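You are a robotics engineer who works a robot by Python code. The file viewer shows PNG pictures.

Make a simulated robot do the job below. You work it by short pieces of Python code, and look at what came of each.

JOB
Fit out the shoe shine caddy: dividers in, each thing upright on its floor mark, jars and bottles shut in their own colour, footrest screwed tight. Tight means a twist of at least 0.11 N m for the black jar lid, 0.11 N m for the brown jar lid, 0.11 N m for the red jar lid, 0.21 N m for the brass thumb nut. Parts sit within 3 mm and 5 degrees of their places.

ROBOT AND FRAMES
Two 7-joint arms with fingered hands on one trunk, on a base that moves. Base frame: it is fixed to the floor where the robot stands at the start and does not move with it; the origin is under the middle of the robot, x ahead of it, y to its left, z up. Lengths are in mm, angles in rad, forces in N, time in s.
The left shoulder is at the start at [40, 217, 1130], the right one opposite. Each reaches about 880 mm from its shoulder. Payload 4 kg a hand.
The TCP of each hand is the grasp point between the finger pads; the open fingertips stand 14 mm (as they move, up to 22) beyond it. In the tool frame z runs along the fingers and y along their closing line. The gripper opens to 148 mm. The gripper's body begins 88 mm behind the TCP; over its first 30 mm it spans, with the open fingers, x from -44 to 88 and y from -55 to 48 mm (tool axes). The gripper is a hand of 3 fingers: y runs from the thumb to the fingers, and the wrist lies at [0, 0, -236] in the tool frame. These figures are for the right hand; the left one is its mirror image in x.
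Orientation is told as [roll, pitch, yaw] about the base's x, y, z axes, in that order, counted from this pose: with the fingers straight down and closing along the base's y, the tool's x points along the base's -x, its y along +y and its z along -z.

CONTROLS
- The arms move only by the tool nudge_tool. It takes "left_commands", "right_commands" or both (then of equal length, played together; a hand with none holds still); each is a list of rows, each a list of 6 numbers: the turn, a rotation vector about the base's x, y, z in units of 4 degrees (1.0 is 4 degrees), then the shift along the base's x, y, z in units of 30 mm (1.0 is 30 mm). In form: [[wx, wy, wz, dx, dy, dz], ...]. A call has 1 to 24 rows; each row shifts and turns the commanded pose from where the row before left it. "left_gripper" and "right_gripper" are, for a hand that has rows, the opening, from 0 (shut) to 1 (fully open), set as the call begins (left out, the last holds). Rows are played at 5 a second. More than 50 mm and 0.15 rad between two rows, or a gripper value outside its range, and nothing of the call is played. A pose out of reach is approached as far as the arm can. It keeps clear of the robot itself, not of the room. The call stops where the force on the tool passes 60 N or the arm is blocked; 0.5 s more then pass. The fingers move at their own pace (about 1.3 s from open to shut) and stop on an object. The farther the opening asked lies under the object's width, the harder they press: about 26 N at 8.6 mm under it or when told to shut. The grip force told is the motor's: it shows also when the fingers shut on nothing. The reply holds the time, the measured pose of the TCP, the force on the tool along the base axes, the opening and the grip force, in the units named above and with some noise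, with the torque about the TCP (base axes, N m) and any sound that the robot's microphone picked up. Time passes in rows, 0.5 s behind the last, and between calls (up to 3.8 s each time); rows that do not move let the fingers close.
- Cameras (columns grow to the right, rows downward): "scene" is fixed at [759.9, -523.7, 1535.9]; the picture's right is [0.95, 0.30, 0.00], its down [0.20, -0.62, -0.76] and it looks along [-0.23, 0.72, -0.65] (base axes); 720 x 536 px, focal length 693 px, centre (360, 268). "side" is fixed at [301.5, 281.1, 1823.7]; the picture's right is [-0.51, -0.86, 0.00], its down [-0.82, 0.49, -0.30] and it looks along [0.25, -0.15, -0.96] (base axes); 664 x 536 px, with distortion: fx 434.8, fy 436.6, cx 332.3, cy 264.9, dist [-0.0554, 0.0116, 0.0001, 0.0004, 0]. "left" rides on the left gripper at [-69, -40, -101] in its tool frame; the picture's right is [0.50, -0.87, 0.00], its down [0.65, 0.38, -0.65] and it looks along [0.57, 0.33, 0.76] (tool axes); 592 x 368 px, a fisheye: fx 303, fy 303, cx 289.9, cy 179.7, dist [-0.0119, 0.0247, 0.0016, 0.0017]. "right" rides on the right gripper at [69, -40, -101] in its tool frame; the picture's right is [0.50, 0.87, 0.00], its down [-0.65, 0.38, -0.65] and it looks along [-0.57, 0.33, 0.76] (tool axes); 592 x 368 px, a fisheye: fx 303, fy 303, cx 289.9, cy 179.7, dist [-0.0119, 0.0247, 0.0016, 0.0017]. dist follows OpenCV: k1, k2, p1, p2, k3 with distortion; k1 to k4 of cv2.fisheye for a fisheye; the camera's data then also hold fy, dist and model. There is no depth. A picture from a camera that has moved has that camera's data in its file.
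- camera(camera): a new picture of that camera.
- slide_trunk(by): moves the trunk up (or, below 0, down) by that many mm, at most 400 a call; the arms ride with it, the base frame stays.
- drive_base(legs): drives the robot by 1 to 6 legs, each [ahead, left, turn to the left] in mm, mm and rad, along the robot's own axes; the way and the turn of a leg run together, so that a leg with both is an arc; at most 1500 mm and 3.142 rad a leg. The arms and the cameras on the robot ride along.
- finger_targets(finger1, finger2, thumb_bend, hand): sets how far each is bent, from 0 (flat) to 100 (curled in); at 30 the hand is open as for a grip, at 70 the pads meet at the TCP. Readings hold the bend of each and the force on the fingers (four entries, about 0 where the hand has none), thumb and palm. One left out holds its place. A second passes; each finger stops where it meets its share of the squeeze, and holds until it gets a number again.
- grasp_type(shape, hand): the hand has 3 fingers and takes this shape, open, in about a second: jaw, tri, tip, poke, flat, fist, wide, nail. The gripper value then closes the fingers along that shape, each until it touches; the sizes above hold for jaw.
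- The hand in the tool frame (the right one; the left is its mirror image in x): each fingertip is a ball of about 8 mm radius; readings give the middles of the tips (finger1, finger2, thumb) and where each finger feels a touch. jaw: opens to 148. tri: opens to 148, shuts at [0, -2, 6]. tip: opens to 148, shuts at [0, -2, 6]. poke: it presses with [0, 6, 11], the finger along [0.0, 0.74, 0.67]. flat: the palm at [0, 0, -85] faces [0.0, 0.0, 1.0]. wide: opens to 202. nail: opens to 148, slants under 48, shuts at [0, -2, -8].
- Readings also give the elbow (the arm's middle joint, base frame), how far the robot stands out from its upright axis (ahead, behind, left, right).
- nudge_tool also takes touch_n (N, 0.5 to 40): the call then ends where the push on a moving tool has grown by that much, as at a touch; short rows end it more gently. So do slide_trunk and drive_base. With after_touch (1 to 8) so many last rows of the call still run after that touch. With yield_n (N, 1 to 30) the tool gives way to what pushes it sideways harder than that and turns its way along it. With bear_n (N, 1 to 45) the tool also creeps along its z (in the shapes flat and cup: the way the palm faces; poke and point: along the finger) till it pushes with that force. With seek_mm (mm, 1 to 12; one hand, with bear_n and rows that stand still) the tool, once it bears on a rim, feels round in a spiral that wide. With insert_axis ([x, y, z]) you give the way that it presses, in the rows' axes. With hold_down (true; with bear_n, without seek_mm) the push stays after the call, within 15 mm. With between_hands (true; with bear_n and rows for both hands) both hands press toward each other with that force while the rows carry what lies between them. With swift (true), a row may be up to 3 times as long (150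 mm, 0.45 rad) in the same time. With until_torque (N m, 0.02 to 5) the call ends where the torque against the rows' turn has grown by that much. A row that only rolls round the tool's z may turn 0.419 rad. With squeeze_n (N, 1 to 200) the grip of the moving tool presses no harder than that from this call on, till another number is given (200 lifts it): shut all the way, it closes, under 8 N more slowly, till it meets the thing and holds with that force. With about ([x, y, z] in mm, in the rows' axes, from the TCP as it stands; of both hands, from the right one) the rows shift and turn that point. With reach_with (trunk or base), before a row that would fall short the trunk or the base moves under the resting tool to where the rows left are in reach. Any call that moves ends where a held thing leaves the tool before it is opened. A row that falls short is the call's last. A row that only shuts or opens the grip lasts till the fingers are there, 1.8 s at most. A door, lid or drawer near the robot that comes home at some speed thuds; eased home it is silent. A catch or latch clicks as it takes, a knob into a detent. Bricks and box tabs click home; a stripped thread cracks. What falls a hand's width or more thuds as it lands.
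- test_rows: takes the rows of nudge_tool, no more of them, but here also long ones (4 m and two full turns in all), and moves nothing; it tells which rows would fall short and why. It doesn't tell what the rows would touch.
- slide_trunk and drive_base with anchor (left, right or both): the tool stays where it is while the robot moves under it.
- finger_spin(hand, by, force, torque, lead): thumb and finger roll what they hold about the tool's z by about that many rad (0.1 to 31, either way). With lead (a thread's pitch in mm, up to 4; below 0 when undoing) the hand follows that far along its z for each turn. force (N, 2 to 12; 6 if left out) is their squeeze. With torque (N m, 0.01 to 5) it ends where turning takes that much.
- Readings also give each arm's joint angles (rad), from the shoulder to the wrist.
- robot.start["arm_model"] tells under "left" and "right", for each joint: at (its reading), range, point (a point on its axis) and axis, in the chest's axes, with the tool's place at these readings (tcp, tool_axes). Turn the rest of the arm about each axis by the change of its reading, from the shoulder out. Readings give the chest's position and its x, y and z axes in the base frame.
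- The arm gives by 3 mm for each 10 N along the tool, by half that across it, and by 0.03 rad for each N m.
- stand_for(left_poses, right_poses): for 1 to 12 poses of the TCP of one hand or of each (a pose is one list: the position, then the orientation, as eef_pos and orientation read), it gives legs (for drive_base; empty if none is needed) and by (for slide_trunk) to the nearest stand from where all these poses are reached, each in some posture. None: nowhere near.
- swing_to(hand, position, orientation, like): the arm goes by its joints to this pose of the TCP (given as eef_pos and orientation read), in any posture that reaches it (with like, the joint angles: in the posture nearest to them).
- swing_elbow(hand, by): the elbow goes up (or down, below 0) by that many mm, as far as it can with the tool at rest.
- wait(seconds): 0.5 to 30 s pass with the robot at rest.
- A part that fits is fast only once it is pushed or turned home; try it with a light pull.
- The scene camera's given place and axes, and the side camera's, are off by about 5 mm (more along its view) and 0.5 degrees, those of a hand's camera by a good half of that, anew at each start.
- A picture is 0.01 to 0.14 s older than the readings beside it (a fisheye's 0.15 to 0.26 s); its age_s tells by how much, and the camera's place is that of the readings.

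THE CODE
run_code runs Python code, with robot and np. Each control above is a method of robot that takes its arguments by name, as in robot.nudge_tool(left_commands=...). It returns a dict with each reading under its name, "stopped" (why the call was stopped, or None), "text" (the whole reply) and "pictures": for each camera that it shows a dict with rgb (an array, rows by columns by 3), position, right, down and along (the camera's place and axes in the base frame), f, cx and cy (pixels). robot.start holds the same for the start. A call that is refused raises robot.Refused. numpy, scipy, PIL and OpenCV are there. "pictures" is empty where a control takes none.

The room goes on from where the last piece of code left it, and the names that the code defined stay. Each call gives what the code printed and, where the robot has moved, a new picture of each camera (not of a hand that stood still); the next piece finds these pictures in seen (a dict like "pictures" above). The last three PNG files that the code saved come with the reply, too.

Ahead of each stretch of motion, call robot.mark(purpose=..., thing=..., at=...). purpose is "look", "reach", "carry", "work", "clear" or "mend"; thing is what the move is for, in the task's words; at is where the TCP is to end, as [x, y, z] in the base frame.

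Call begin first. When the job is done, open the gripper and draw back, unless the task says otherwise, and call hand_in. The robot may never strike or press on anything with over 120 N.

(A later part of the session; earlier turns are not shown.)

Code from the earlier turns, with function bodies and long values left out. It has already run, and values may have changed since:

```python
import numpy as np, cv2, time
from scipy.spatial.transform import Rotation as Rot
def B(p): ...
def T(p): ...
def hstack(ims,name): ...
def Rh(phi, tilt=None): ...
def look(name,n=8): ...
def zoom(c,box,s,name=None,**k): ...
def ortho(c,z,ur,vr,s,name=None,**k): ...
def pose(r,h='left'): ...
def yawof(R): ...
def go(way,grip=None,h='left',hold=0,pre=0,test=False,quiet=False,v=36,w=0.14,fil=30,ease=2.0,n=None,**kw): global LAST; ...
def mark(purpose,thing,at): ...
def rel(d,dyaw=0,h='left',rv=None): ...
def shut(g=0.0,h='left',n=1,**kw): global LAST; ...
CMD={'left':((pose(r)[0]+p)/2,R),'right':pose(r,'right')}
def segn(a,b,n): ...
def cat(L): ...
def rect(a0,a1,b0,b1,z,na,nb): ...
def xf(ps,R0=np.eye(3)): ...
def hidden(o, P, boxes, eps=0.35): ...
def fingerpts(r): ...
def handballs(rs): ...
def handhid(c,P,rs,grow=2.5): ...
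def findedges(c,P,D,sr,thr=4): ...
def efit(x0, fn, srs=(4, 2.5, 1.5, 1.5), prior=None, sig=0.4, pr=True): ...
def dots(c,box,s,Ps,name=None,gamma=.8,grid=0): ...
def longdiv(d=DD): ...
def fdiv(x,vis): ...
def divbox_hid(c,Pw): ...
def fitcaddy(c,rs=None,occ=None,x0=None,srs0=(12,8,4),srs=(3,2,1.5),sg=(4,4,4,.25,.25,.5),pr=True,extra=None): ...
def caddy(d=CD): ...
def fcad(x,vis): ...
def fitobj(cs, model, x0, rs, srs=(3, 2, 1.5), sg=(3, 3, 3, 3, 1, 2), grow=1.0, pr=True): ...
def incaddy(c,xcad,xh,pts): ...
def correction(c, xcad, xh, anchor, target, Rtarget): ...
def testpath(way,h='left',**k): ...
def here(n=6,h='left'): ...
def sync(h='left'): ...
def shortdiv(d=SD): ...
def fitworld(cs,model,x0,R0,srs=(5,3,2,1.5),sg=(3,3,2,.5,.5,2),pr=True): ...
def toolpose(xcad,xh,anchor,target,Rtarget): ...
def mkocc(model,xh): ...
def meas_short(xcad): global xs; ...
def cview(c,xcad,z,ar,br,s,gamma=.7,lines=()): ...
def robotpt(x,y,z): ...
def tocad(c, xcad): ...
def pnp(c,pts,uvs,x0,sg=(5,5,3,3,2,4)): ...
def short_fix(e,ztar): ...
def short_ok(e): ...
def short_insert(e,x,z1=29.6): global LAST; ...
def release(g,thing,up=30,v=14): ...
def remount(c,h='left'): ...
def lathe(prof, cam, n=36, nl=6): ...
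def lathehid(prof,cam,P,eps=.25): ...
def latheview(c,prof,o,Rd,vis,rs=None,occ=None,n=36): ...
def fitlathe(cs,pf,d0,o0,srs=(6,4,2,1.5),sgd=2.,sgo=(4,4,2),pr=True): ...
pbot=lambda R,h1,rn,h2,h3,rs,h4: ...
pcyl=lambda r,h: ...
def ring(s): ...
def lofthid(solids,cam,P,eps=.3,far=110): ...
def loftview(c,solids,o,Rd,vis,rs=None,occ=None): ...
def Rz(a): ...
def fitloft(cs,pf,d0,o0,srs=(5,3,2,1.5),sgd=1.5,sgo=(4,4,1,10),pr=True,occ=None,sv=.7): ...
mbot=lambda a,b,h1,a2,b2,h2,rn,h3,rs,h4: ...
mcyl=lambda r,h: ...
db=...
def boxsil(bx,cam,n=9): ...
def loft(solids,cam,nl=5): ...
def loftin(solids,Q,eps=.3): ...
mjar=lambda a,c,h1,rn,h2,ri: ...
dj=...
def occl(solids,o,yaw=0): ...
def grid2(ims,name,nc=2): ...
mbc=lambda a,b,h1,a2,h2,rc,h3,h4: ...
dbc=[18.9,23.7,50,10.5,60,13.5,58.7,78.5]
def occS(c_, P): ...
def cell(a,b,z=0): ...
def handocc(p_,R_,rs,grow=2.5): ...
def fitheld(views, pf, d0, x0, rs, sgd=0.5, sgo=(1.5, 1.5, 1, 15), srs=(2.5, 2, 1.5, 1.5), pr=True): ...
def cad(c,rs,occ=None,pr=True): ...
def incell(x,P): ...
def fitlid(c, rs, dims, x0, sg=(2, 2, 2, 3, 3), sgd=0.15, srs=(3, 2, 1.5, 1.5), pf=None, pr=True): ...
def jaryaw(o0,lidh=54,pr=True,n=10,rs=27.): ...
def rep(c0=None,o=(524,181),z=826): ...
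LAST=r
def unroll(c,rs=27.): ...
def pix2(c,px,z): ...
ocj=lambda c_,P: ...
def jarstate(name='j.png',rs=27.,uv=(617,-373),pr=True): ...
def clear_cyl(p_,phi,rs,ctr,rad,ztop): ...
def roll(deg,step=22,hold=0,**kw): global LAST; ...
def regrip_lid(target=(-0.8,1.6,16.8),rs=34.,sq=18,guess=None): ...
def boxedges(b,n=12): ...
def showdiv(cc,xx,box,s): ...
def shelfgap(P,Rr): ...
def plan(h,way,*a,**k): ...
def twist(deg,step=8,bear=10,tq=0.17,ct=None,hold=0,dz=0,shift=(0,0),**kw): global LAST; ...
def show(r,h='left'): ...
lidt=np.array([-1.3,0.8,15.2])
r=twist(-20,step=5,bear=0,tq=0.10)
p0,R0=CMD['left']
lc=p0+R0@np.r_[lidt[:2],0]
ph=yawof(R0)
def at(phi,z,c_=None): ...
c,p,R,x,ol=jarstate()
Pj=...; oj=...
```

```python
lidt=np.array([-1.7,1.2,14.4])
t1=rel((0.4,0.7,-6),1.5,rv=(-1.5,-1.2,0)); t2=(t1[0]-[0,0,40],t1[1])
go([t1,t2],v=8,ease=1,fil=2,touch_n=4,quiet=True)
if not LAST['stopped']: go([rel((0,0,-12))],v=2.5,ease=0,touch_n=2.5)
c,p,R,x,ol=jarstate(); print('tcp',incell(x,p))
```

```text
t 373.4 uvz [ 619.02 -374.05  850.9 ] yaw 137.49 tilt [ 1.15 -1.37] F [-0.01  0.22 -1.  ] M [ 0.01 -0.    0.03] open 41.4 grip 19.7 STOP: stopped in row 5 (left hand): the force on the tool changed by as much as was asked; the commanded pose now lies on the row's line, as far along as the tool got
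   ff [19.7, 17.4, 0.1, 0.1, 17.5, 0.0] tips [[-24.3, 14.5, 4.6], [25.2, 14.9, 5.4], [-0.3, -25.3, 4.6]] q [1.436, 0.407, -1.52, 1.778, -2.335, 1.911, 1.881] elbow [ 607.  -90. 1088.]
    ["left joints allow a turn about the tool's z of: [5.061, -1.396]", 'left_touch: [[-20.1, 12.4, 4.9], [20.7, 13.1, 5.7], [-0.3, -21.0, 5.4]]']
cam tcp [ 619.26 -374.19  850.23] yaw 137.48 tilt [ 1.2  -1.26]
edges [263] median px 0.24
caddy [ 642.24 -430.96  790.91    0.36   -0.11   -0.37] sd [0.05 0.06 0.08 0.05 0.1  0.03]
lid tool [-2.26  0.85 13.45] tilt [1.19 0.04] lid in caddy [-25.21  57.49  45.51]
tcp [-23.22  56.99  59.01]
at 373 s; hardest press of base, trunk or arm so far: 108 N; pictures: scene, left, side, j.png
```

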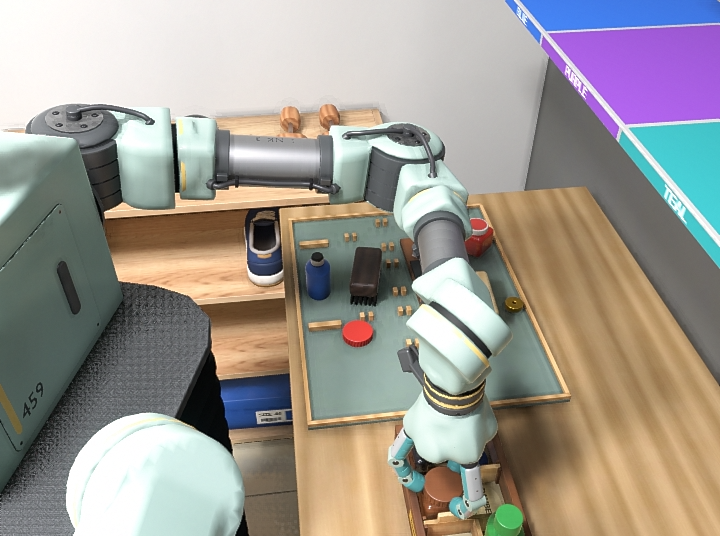

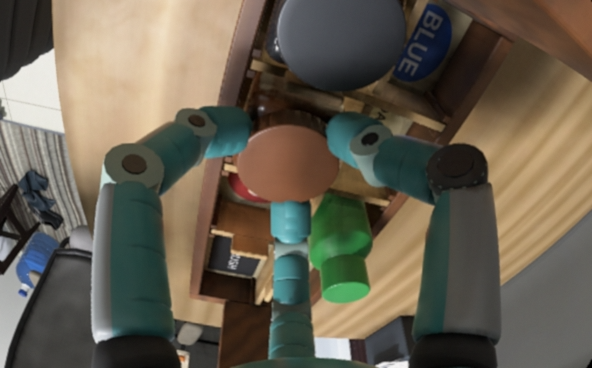

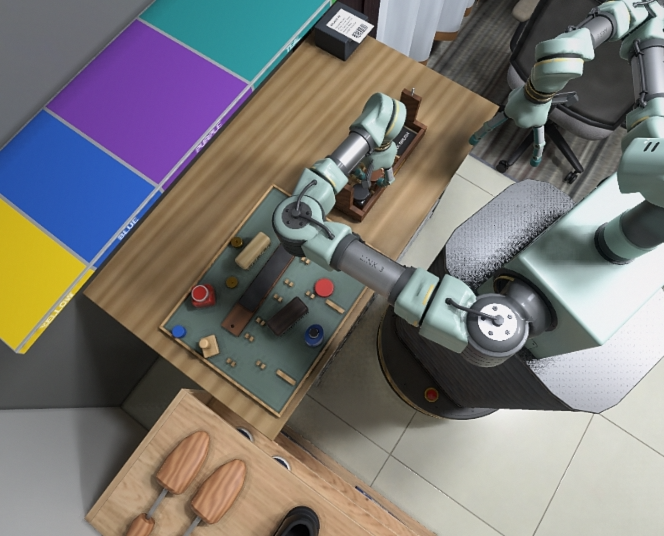

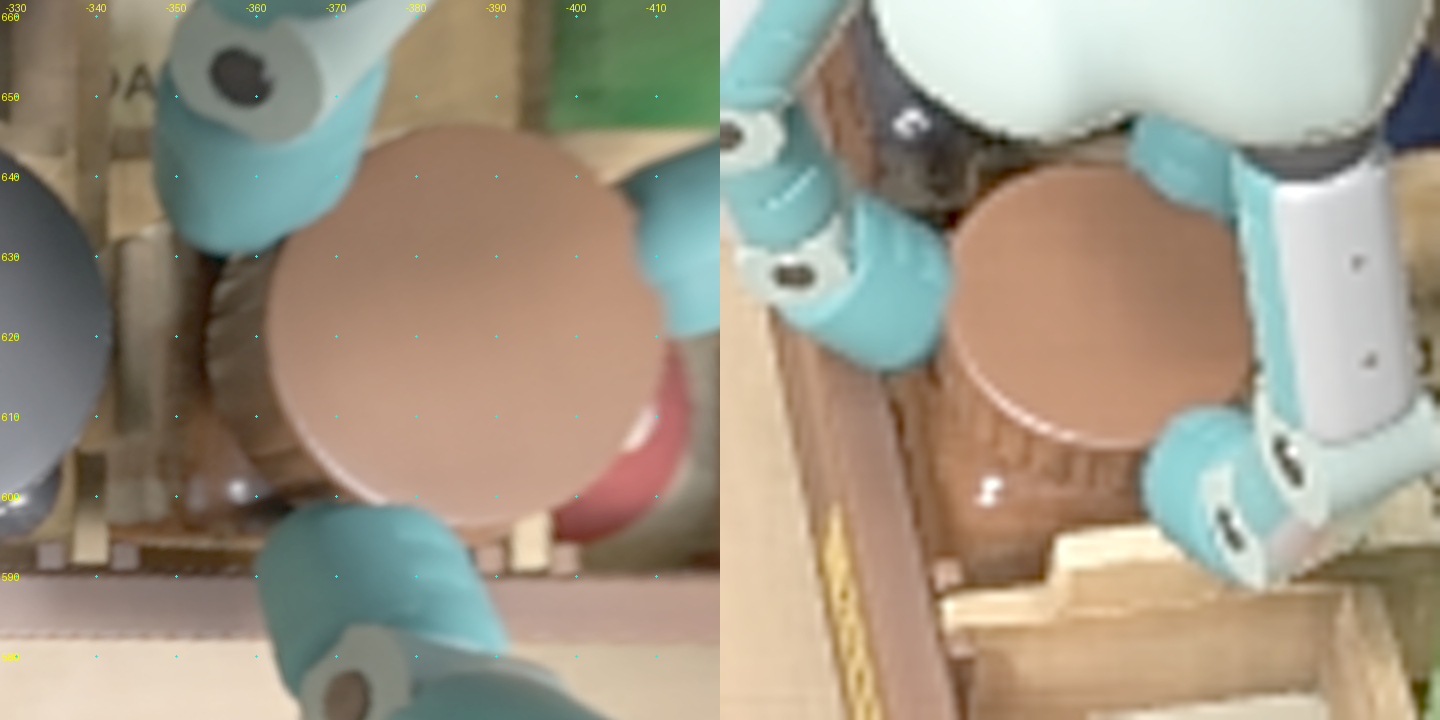

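```python
mark('clear','brown jar',[619,-374,900])
CMD['left']=((p+pose(LAST)[0])/2,R.copy())
go([rel((0,0,1.8))],n=1,ease=0,grip=0.345,hold=1,quiet=True); print(LAST['left_finger forces']); assert LAST['left_finger_force']<3
go([rel((0,0,22))],v=12,ease=1,quiet=True); print(LAST['left_finger forces'])
way=[([612,-370,935],Rh(142)),([565,-290,960],Rh(160)),([559,-110,925],Rh(186)),([559,-74,870],Rh(191)),([559,-74,826],Rh(191))]
testpath(way)
mark('reach','red jar lid',[559,-74,826])
go(way,hold=6,fil=20)
c,p,R=here(8)
xl,Pl=fitlid(c,33.,[21.9,11.5],np.array([559,-74,784.2])-p,sg=(4,4,.7,.2,.2),sgd=0.1,srs=(6,4,2,1.5)); ol=p+xl[:3]; print('lid',ol)
dots(c,(150,0,450,220),4,[Pl],'l.png')
ortho(c,797,(510,620),(-120,10),7,'o.png',gamma=.8,marks=[(ol[0]+33*np.cos(np.radians(a)),ol[1]+33*np.sin(np.radians(a)),10) for a in (101,221,341)])
```

```text
[0.0, 0.7, 0.0, 0.0, 0.0, 0.0]
[0.0, 0.1, 0.0, 0.0, 0.0, 0.0]
4 every row is in reach
t 381.1 uvz [560.68 -72.99 827.1 ] yaw -169.21 tilt [-0.02  0.11] F [-1.06 -0.39  0.3 ] M [ 0.02 -0.01  0.01] open 50.7 grip 0.0 STOP: None
   ff [0.1, 0.0, 0.0, 0.0, 0.0, 0.0] tips [[-29.2, 17.6, 5.7], [28.0, 16.3, 6.6], [0.0, -33.9, 5.8]] q [1.143, 1.265, -1.333, 2.321, -2.372, 1.857, 2.517] elbow [ 466.  189. 1082.]
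    ["left joints allow a turn about the tool's z of: [5.76, -0.524]"]
cam tcp [561.18 -73.75 827.24] yaw -169.15 tilt [-0.08  0.13]
edges [70] median px 0.18
lid off [ -3.37  -1.93 -42.47] tilt rv [0.02 0.06] dims [21.99 11.46] sd [0.26 0.11 0.47 0.18 0.18]
lid [557.81 -75.68 784.77]
at 381 s; hardest press of base, trunk or arm so far: 108 N; pictures: scene, left, side, l.png, o.png
```

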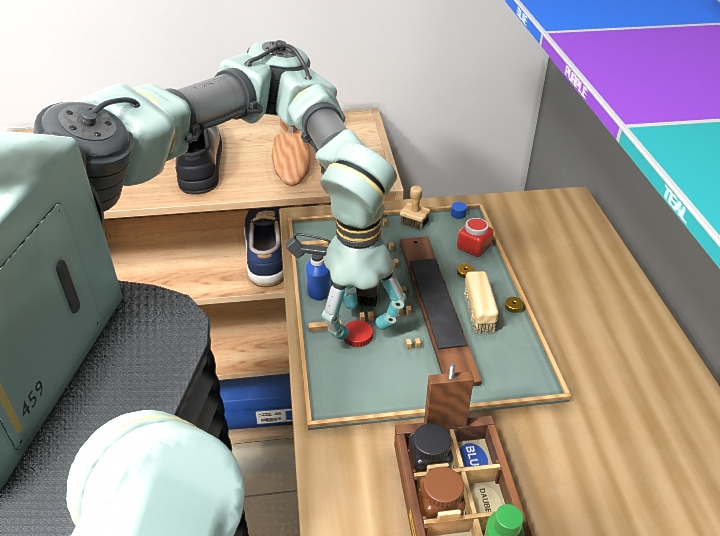

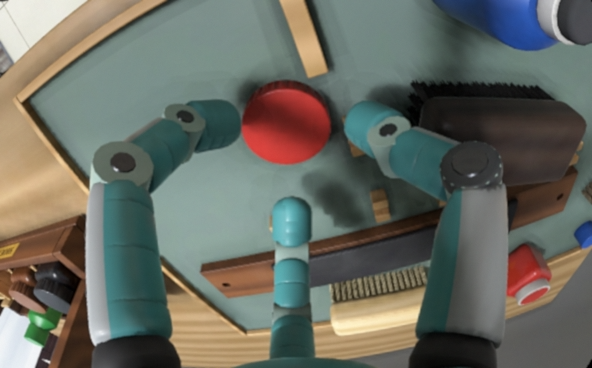

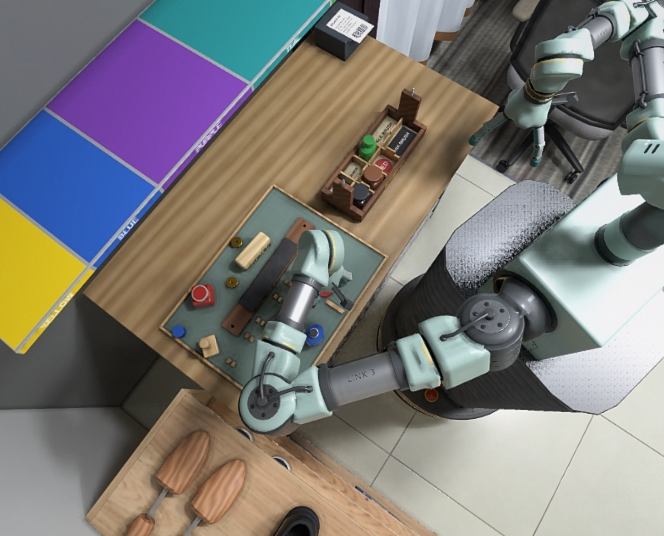

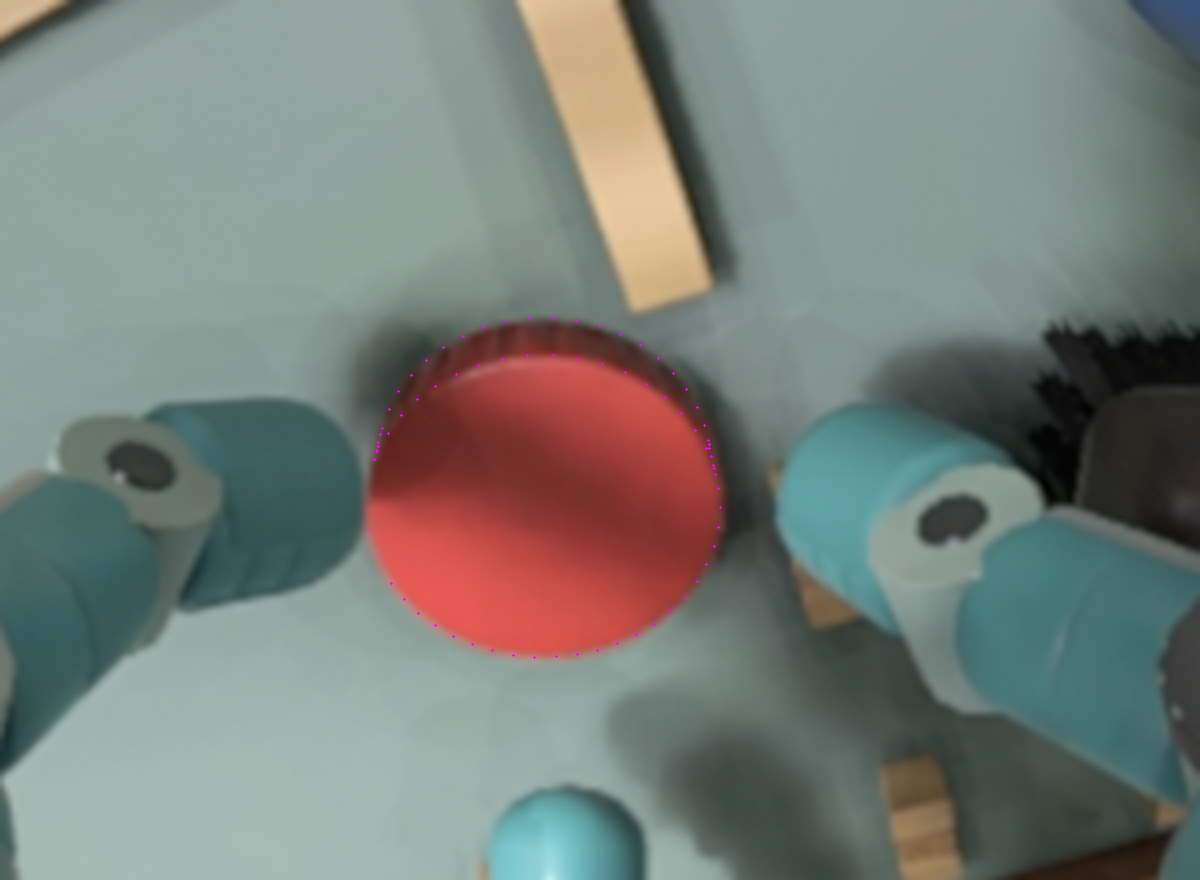

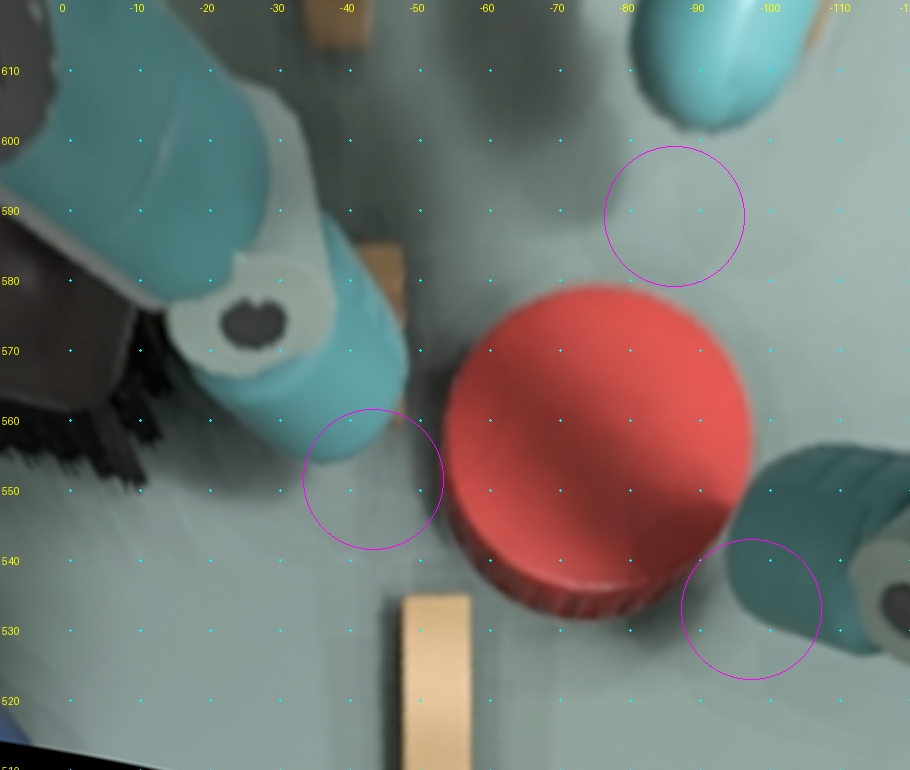

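```python
CMD['left']=((p+pose(LAST)[0])/2,R.copy()); p0=CMD['left'][0].copy()
Rn=Rh(193); dv=ol-p-Rn@np.array([-1.0,0.8,0]); tg=p0+dv; print(tg)
mark('reach','red jar lid',[tg[0],tg[1],801])
go([(np.r_[tg[:2],818],Rn),(np.r_[tg[:2],805.5],Rn)],v=8,ease=1,fil=3,hold=3,quiet=True,touch_n=3)
assert not LAST['stopped']
c,p,R=here(8)
xl,Pl=fitlid(c,33.,[21.9,11.5],R@np.array([-1,0.8,20.8]),sg=(3,3,1,.2,.2),sgd=0.05,srs=(5,3,2,1.5)); lt=R.T@xl[:3]; print('tool',lt)
dv=R@(lt-np.array([-1.2,0.7,17.0])); print(dv); assert np.linalg.norm(dv[:2])<4
go([rel(dv)],v=2.5,ease=0,touch_n=2.5,quiet=True)
r=shut(0.0,n=4,squeeze_n=20)
c,p,R=here(8)
xl,Pl=fitlid(c,27.,[21.9,11.5],R@np.array([-1,0.8,16.3]),sg=(2,2,1,.5,.5),sgd=0.05); lidt=R.T@xl[:3]; print('tool',lidt)
dots(c,(220,45,360,215),4,[Pl],'l.png',gamma=.6)
```

```text
[558.36 -74.3  784.7 ]
cam tcp [558.4  -74.17 805.91] yaw -167.06 tilt [0.32 0.04]
edges [71] median px 0.23
lid off [  0.17  -0.2  -20.32] tilt rv [ 0.08 -0.14] dims [21.92 11.48] sd [0.22 0.09 0.3  0.18 0.17]
tool [ 0.01  0.22 20.32]
[ 1.09  0.74 -3.31]
t 385.2 uvz [558.25 -72.3  801.9 ] yaw -166.98 tilt [0.15 0.09] F [-0.32  0.26 -0.1 ] M [0.01 0.02 0.  ] open 40.0 grip 20.2 STOP: None
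   ff [17.0, 18.7, 0.0, 0.1, 17.8, 0.0] tips [[-23.6, 13.0, 5.8], [24.0, 14.9, 5.7], [-0.8, -24.8, 4.9]] q [1.07, 1.255, -1.346, 2.309, -2.419, 1.792, 2.587] elbow [ 465.  187. 1070.]
    ["left joints allow a turn about the tool's z of: [5.934, -0.873]", 'left_touch: [[-19.2, 11.9, 5.1], [19.7, 11.7, 5.4], [0.3, -20.2, 5.0]]']
cam tcp [558.93 -73.78 801.98] yaw -167.06 tilt [0.17 0.1 ]
edges [46] median px 0.14
lid off [ -0.7   -0.7  -15.92] tilt rv [ 0.22 -0.22] dims [21.91 11.49] sd [0.25 0.11 0.33 0.33 0.29]
tool [-0.89  0.54 15.91]
at 385 s; hardest press of base, trunk or arm so far: 108 N; pictures: scene, left, side, l.png
```

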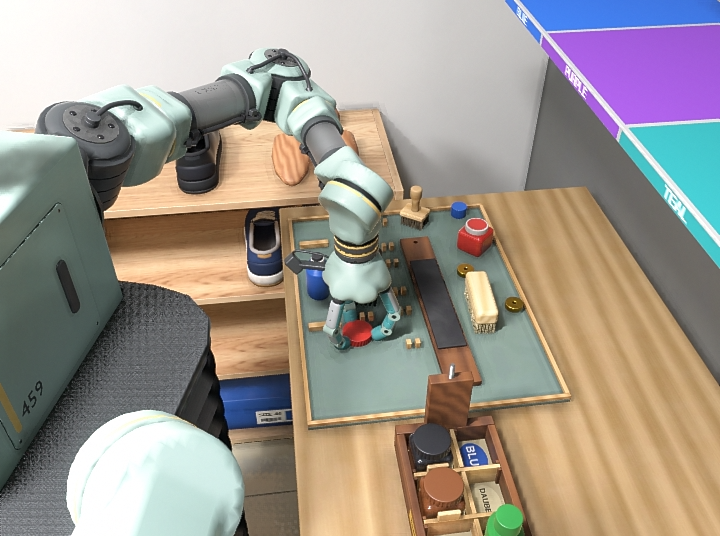

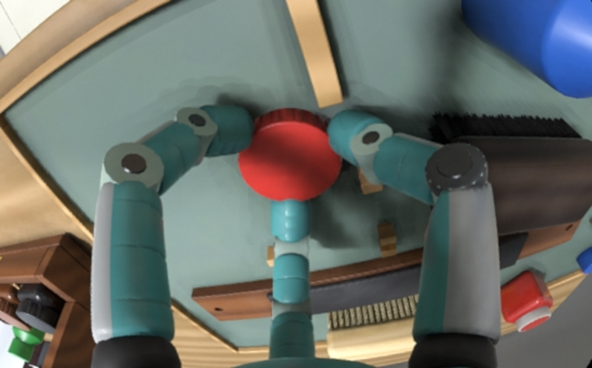

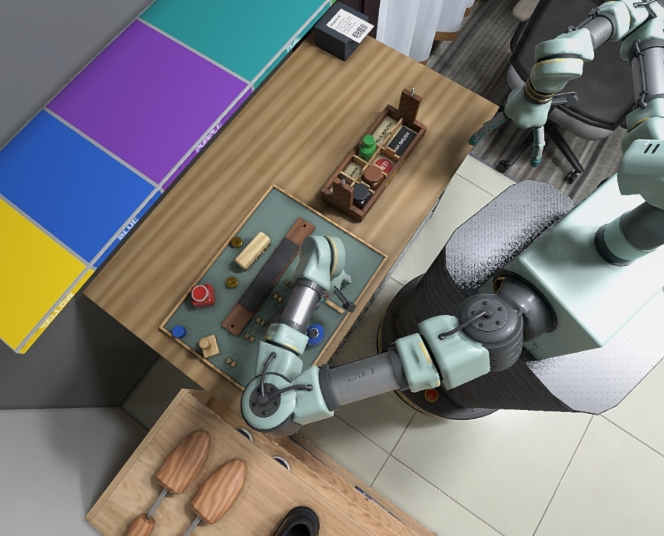

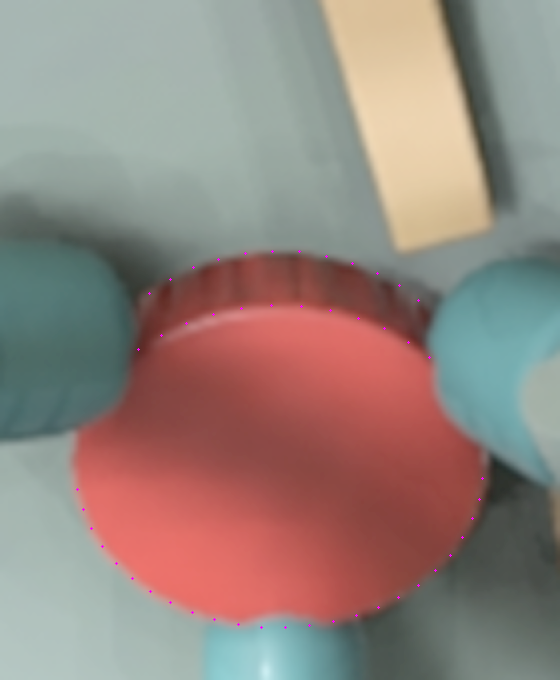

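```python
CMD['left']=((p+pose(LAST)[0])/2,R.copy()); p0=CMD['left'][0].copy()
def redway(ph):
    Rn=Rh(ph); off=Rn@lidt; tg=np.array([784.8-off[0],109.3-off[1],859.5])
    return [(p0+[0,0,55],Rh(196)),([660,5,868],Rh((196+ph)/2+10)),([tg[0]-10,tg[1]-8,863],Rh(ph-2)),(tg,Rn)],tg
for ph in (235,245,255):
    way,tg=redway(ph); testpath(way); testpath(way+[(tg-[0,0,15],Rh(ph))]+[(tg-[0,0,15],Rh(ph-k*85)) for k in range(1,5)])
rows,(Pp,Rr)=plan('left',way,fil=15); print(shelfgap(Pp,Rr).round())
```

```text
3 every row is in reach
17 left hand would fall short: row 16, 17 (row 16: joint 7 at its end (1 is at the shoulder); short by 1.0 mm and 0.14 rad; another posture of the arm reaches the last pose; with reach_with the robot looks for a place from which the rows are in reach)
4 every row is in reach
17 left hand would fall short: row 17 (row 17: joint 7 at its end (1 is at the shoulder); short by 1.0 mm and 0.384 rad; another posture of the arm reaches the last pose; with reach_with the robot looks for a place from which the rows are in reach)
4 every row is in reach
17 left hand would fall short: row 17 (row 17: joint 7 at its end (1 is at the shoulder); short by 0.0 mm and 0.209 rad; another posture of the arm reaches the last pose; with reach_with the robot looks for a place from which the rows are in reach)
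[284. 278. 267. 249. 229. 210. 190. 171. 149. 127. 108.  93.  87.  87.]
at 385 s; hardest press of base, trunk or arm so far: 108 N; pictures: scene, side
```

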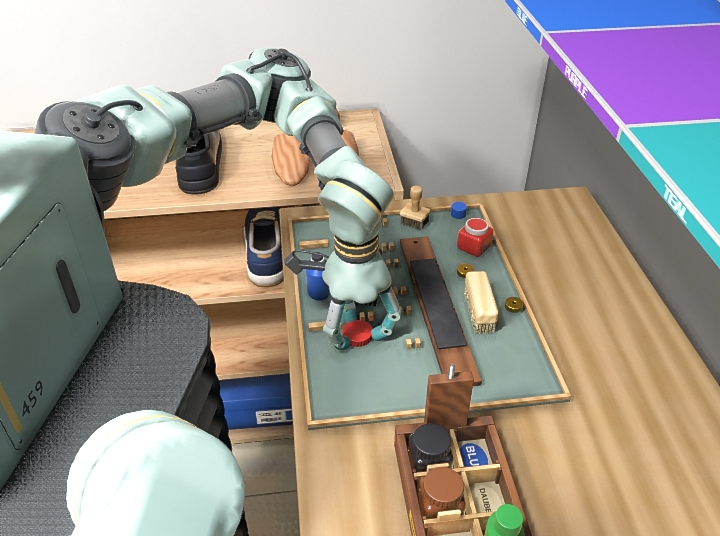

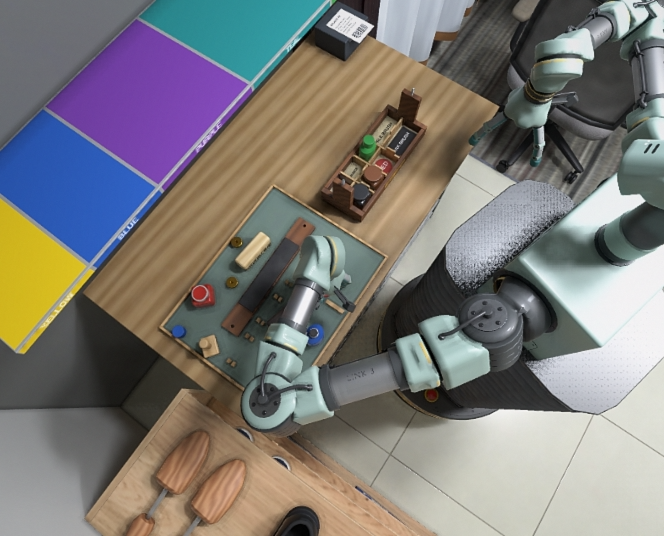

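```python
way,tg=redway(250)
mark('carry','red jar lid',tg)
go(way,hold=7,fil=15,v=28)
c,p,R=here(10)
xl,Pl=fitlid(c,27.,[21.9,11.5],R@lidt,sg=(2,2,1.5,1,1),sgd=0.05); ol=p+xl[:3]; print('tool',R.T@xl[:3])
oj,d2,Pj=fitloft([(c,27.0)],mjar,dj,[784.8,109.3,784.2,42],sgd=0.15,sgo=(4,4,0.7,5),sv=0.01,srs=(4,3,2,1.5,1.5),occ=occl(mcyl(22.6,12),ol-[0,0,.5]))
print('jar-lid',oj[:3]-ol)
dots(c,(220,45,360,215),6,[Pl]+Pj,'l.png',gamma=.6)
```

```text
t 389.7 uvz [783.84 111.92 858.6 ] yaw -109.97 tilt [-0.01  0.13] F [-0.12 -0.5  -0.6 ] M [ 0.01 -0.02 -0.02] open 40.0 grip 20.0 STOP: None
   ff [17.0, 20.2, 0.0, 0.0, 16.9, 0.1] tips [[-23.5, 14.6, 5.3], [24.6, 14.7, 5.1], [-0.8, -24.8, 4.9]] q [1.297, 1.143, -1.248, 1.14, -2.334, 1.932, 2.445] elbow [ 505.  161. 1100.]
    ["left joints allow a turn about the tool's z of: [5.585, -0.698]", 'left_touch: [[-17.7, 12.0, 4.0], [21.5, 12.2, 5.2], [0.2, -21.2, 4.7]]']
cam tcp [783.82 111.91 857.48] yaw -110.02 tilt [-0.04  0.25]
edges [47] median px 0.22
lid off [  0.27  -1.12 -15.09] tilt rv [-2.62 -0.84] dims [21.91 11.5 ] sd [0.23 0.2  0.34 0.47 0.44]
tool [-1.02  0.67 15.08]
edges [61] median px 0.17
at [783.87 108.11 784.34  43.93] dims [23.18  7.36 42.14 18.81 51.28 15.84] sd [0.22 0.19 0.58 0.4  0.09 0.15 0.14 0.09 0.15 0.15]
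jar-lid [ -0.21  -2.68 -58.06]
at 390 s; hardest press of base, trunk or arm so far: 108 N; pictures: scene, left, side, l.png
```

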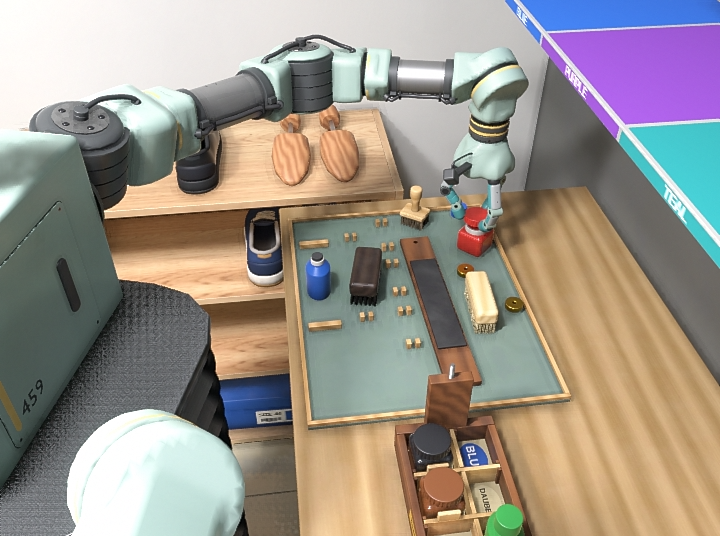

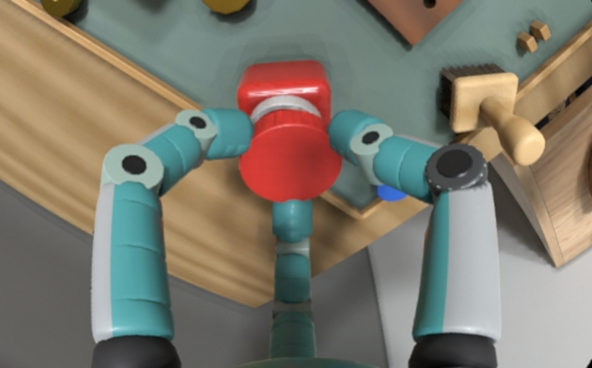

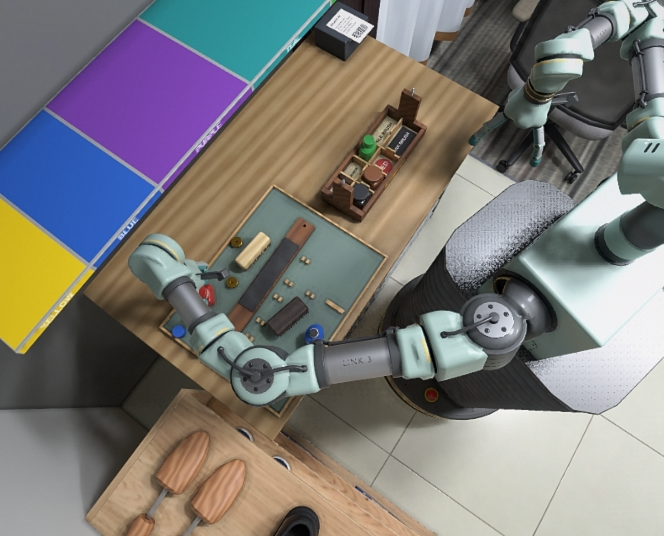

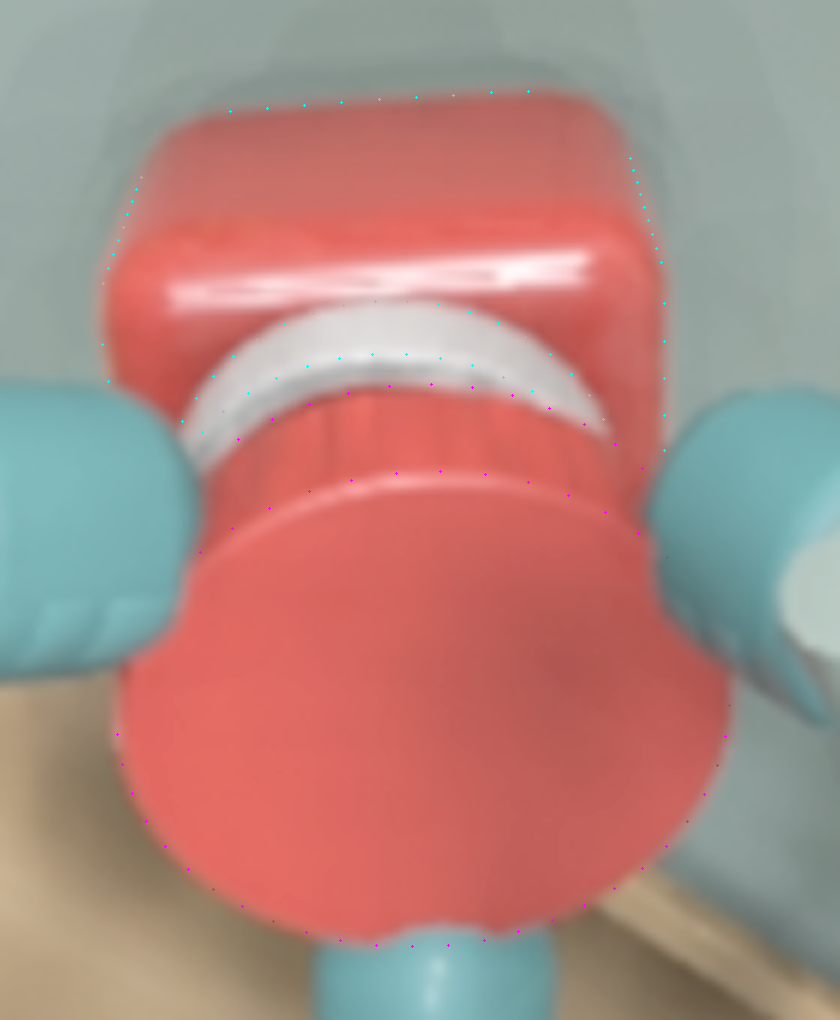

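```python
lidt=R.T@xl[:3]+np.array([0.4,0.25,0.4])
def about_rel(d,rv,pt):
    p_,R_=CMD['left']; Q=Rot.from_rotvec(rv,degrees=True).as_matrix(); o=R_@pt
    return (p_+o+np.array(d,float)-Q@o,Q@R_)
mark('work','red jar lid',[783.5,109,845])
t1=about_rel((-0.55,-3.0,-3),(2.2,0.7,0),lidt); t2=(t1[0]-[0,0,17],t1[1])
go([t1],n=3,ease=0,hold=3,quiet=True)
c,p,R=here(10)
xl,Pl=fitlid(c,27.,[21.9,11.5],R@lidt,sg=(2,2,1.5,1.5,1.5),sgd=0.05); ol=p+xl[:3]; print('tool',R.T@xl[:3])
oj,d2,Pj=fitloft([(c,27.0)],mjar,dj,[784,108.3,784.2,44],sgd=0.1,sgo=(4,4,0.7,5),sv=0.01,srs=(3,2,1.5,1.5),occ=occl(mcyl(22.6,12),ol-[0,0,.5]))
dv=oj[:3]-ol; print('jar-lid',dv); dv[:2]-=[0.35,0.3]; assert np.linalg.norm(dv[:2])<3
go([rel((dv[0],dv[1],-1.5)),rel((dv[0],dv[1],-16))],v=2.0,ease=0,fil=1,touch_n=2)
c,p,R=here(10)
xl,Pl=fitlid(c,27.,[21.9,11.5],R@lidt,sg=(2,2,1.5,1.5,1.5),sgd=0.05); ol=p+xl[:3]; print('tool',R.T@xl[:3],'lid',ol)
oj,d2,Pj=fitloft([(c,27.0)],mjar,dj,[784,108.3,784.2,44],sgd=0.1,sgo=(4,4,0.7,5),sv=0.01,srs=(3,2,1.5,1.5),occ=occl(mcyl(22.6,12),ol-[0,0,.5]))
dots(c,(220,45,360,215),5,[Pl]+Pj,'l.png',gamma=.6)
```

```text
cam tcp [783.8  107.51 857.17] yaw -110.04 tilt [-0.65  2.11]
edges [48] median px 0.24
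lid off [  0.55  -0.35 -15.48] tilt rv [-0.82 -0.8 ] dims [21.91 11.47] sd [0.25 0.26 0.39 0.4  0.52]
tool [-0.61  0.99 15.45]
edges [46] median px 0.14
at [784.69 109.04 785.05  43.95] dims [23.28  7.36 42.29 18.92 51.11 15.84] sd [0.2  0.2  0.54 0.47 0.07 0.1  0.1  0.08 0.1  0.1 ]
jar-lid [  0.33   1.88 -56.64]
t 393.9 uvz [782.99 108.68 846.4 ] yaw -109.97 tilt [-0.81  2.12] F [-1.32  0.72  0.  ] M [-0.02  0.07  0.04] open 40.1 grip 20.1 STOP: stopped in row 9 (left hand): the force on the tool changed by as much as was asked; the commanded pose now lies on the row's line, as far along as the tool got
   ff [16.8, 20.2, 0.0, 0.0, 17.0, 0.0] tips [[-23.5, 14.6, 5.3], [23.6, 14.9, 5.2], [-0.8, -24.8, 4.9]] q [1.283, 1.124, -1.262, 1.143, -2.358, 1.929, 2.471] elbow [ 507.  156. 1089.]
    ["left joints allow a turn about the tool's z of: [5.585, -0.698]", 'left_touch: [[-19.0, 11.2, 3.8], [20.0, 12.9, 3.9], [0.5, -21.6, 4.3]]']
cam tcp [783.46 108.38 847.24] yaw -109.97 tilt [-0.77  2.1 ]
edges [47] median px 0.14
lid off [  0.29  -0.94 -13.97] tilt rv [ 0.27 -0.72] dims [21.91 11.49] sd [0.23 0.22 0.34 0.39 0.41]
tool [-1.2   0.94 13.92] lid [783.74 107.44 833.27]
edges [28] median px 0.15
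at [784.56 108.18 784.99  43.66] dims [23.29  7.36 42.3  18.86 51.11 15.84] sd [0.22 0.21 0.55 0.54 0.08 0.1  0.1  0.1  0.1  0.1 ]
at 394 s; hardest press of base, trunk or arm so far: 108 N; pictures: scene, left, side, l.png
```

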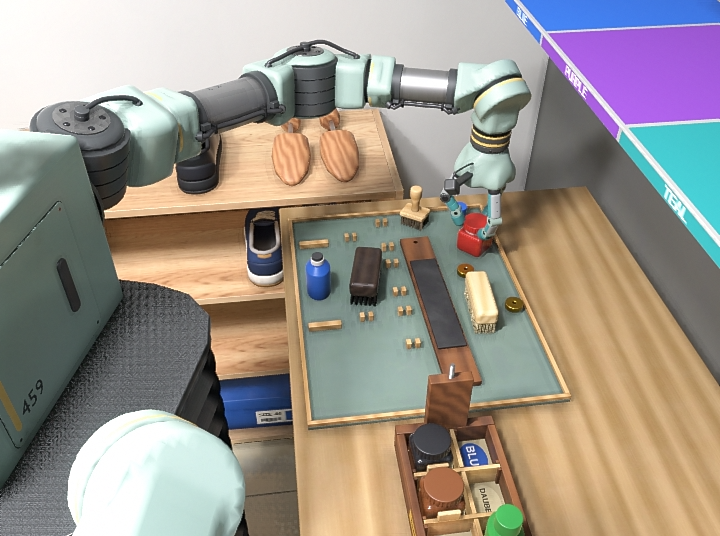

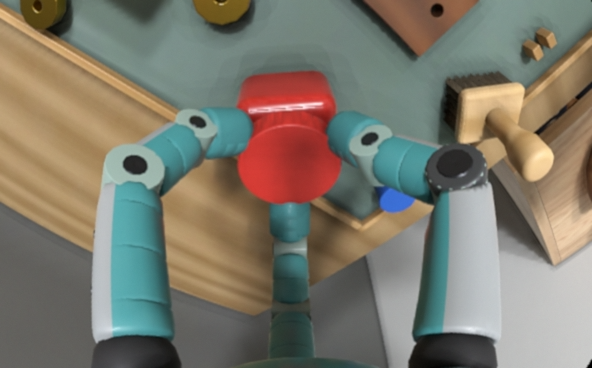

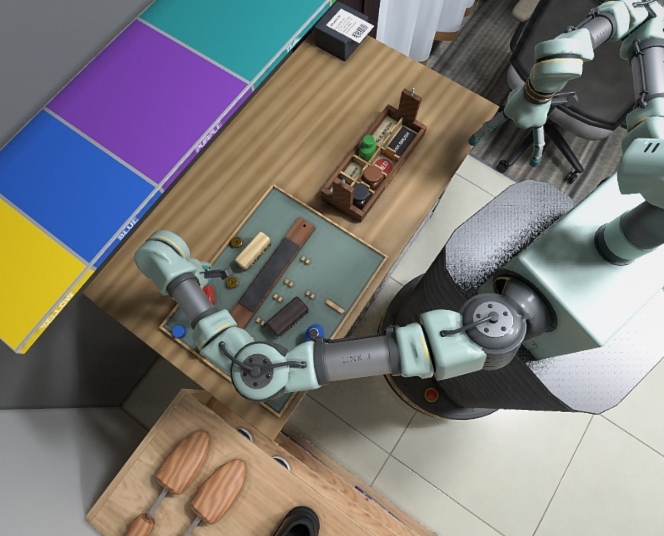

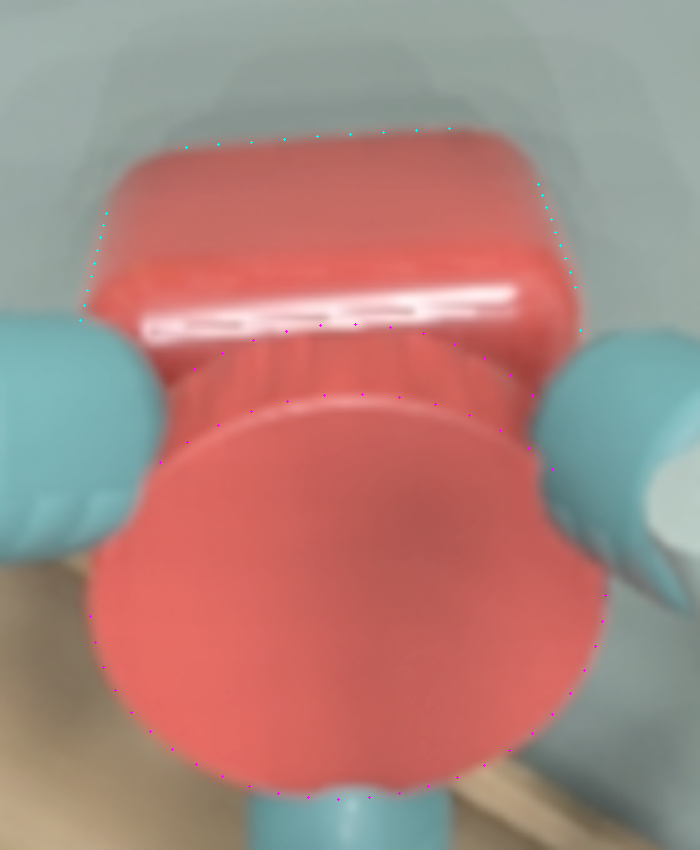

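```python
def twist(deg,step=8,bear=10,tq=0.17,ct=None,hold=0,dz=0,shift=(0,0,0),**kw):
    global LAST
    n=int(np.ceil(abs(deg)/step)); p_,R_=pose(LAST); ab=R_@(lidt if ct is None else np.array(ct,float)); ab[2]=0; ab=B(ab)
    rows=[[0,0,float(-deg/n/4),0,0,float(dz/n/30)] for i in range(n)]+[[0.]*6]*hold
    s_=B(np.array(shift,float))/30
    for j in range(3): rows[0][3+j]+=float(s_[j])
    a=dict(left_commands=rows,about=[float(x) for x in ab])
    if bear: a['bear_n']=bear
    if tq: a['until_torque']=tq
    r=robot.nudge_tool(**a,**kw); LAST=r; CMD['left']=pose(r); show(r); return r
lidt=np.array([-0.8,1.2,14.2])
r=twist(184,step=8,bear=3,tq=0.12)
c1,p,R=here(3)
if not r['stopped']: r=twist(72,step=8,bear=3,tq=0.10,hold=3)
c,p,R=here(10); S=look('scene',6)
xl,Pl=fitlid(c,27.,[21.9,11.5],R@lidt,sg=(2,2,1.5,1,1),sgd=0.05); ol=p+xl[:3]; print('tool',R.T@xl[:3],'lid',ol)
hstack([ortho(c1,784.2,(740,830),(65,155),5,gamma=.7),ortho(c,784.2,(740,830),(65,155),5,gamma=.7),zoom(S,(445,200,505,265),7,gamma=.7,grid=0)],'j.png')
```

```text
t 399.1 uvz [785.29 106.5  844.4 ] yaw 65.93 tilt [ 0.4  -2.19] F [-0.21  0.98  2.3 ] M [ 0.02 -0.06  0.02] open 40.9 grip 20.3 STOP: None
   ff [16.8, 20.4, 0.0, 0.0, 16.3, 0.0] tips [[-23.5, 14.6, 5.3], [23.6, 14.9, 5.2], [-0.8, -24.8, 4.9]] q [1.445, 1.152, -1.553, 1.117, -2.07, 1.731, -0.688] elbow [ 504.  159. 1113.]
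    ["left joints allow a turn about the tool's z of: [2.269, -3.84]", 'left_touch: [[-19.0, 11.8, 4.1], [20.4, 13.0, 3.7], [1.2, -20.5, 4.7]]']
cam tcp [784.06 106.45 844.1 ] yaw 66.04 tilt [ 0.39 -2.15]
t 402.3 uvz [783.99 106.33 843.1 ] yaw -5.86 tilt [-1.79 -1.14] F [0.59 1.49 3.  ] M [-0.08 -0.08 -0.01] open 40.6 grip 20.5 STOP: None
   ff [16.5, 19.6, 0.1, 0.0, 16.0, 0.0] tips [[-23.5, 14.6, 5.3], [23.6, 14.9, 5.2], [-0.8, -24.8, 4.9]] q [1.52, 1.124, -1.682, 1.08, -2.021, 1.735, -1.955] elbow [ 515.  152. 1121.]
    ["left joints allow a turn about the tool's z of: [1.047, -5.236]", 'left_touch: [[-18.9, 12.2, 4.1], [20.2, 12.0, 3.3], [1.3, -20.1, 5.1]]']
cam tcp [782.23 106.96 843.16] yaw -5.86 tilt [-1.75 -1.08]
edges [51] median px 0.14
lid off [  0.71  -0.17 -12.55] tilt rv [0.41 0.06] dims [21.9  11.52] sd [0.23 0.15 0.31 0.39 0.3 ]
tool [-1.08  0.18 12.52] lid [782.94 106.79 830.61]
at 402 s; hardest press of base, trunk or arm so far: 108 N; pictures: scene, left, side, j.png
```

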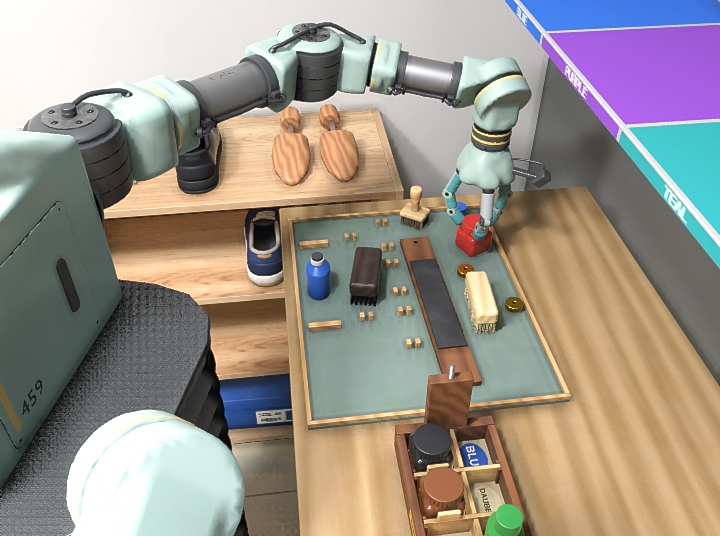

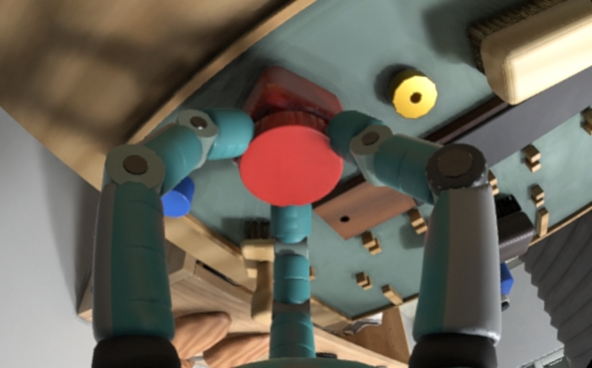

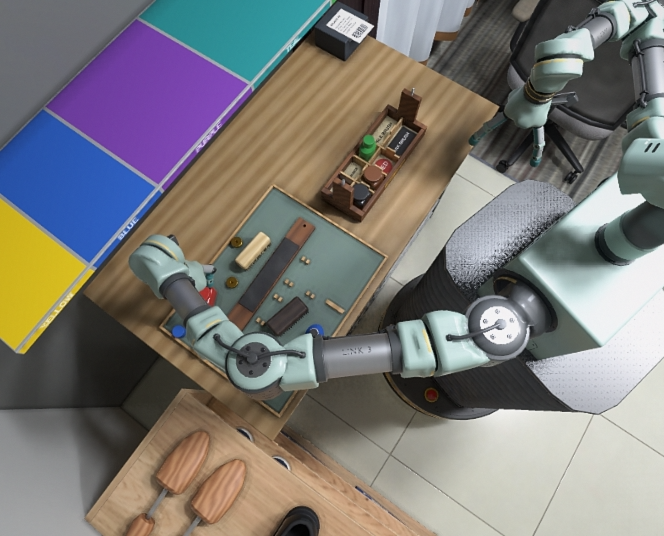

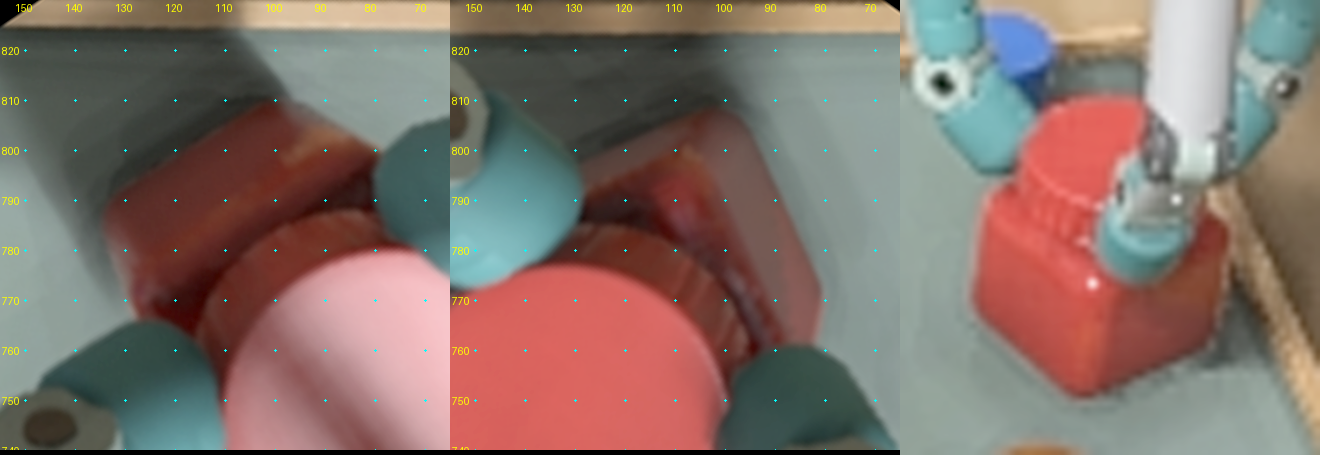

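```python
print(lidt, CMD['left'], dj, db, dbc)
c,p,R=here(8); S=look('scene',8); D=look('side',8)
from PIL import Image
Image.fromarray(np.clip(S['rgb'],0,255).astype(np.uint8)).resize((1440,1072),Image.LANCZOS).save('s.png')
Image.fromarray(np.clip(c['rgb'],0,255).astype(np.uint8)).resize((1184,736),Image.LANCZOS).save('l.png')
Image.fromarray(np.clip(D['rgb'],0,255).astype(np.uint8)).resize((1328,1072),Image.LANCZOS).save('d.png')
print({k:v for k,v in LAST.items() if k.startswith('left')})
```

```text
[-0.8  1.2 14.2] (array([783.99, 106.33, 843.1 ]), array([[-0.99,  0.1 , -0.03],
       [ 0.1 ,  0.99, -0.02],
       [ 0.03, -0.02, -1.  ]])) [23.17  7.38 42.3  18.86 51.11 15.84] [18.89 23.64 49.94 10.09 10.21 59.85  9.99 67.99  8.79 72.09] [18.9, 23.7, 50, 10.5, 60, 13.5, 58.7, 78.5]
cam tcp [782.23 106.96 843.16] yaw -5.86 tilt [-1.75 -1.08]
{'left_eef_pos': [665.6, 427.7, 843.1], 'left_orientation': [-0.023, 0.029, 0.334], 'left_ft_force': [-0.1, 1.6, 3.0], 'left_mean force': [0.19, 0.22, 2.79], 'left_wrist_torque': [-0.04, -0.11, -0.01], 'left_gripper_width': 40.6, 'left_finger_force': 20.5, 'left_shape': 'jaw', 'left_bend': [60.0, 60.0, 60.0], 'left_finger forces': [16.5, 19.6, 0.1, 0.0, 16.0, 0.0], 'left_fingertips': [[-23.5, 14.6, 5.3], [23.6, 14.9, 5.2], [-0.8, -24.8, 4.9]], 'left_touch': [[-18.9, 12.2, 4.1], [20.2, 12.0, 3.3], [1.3, -20.1, 5.1]], 'left_joint angles': [1.52, 1.124, -1.682, 1.08, -2.021, 1.735, -1.955], 'left_elbow': [402.1, 355.3, 1121.1], "left joints allow a turn about the tool's z of": [1.047, -5.236]}
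at 402 s; hardest press of base, trunk or arm so far: 108 N; pictures: s.png, l.png, d.png
```

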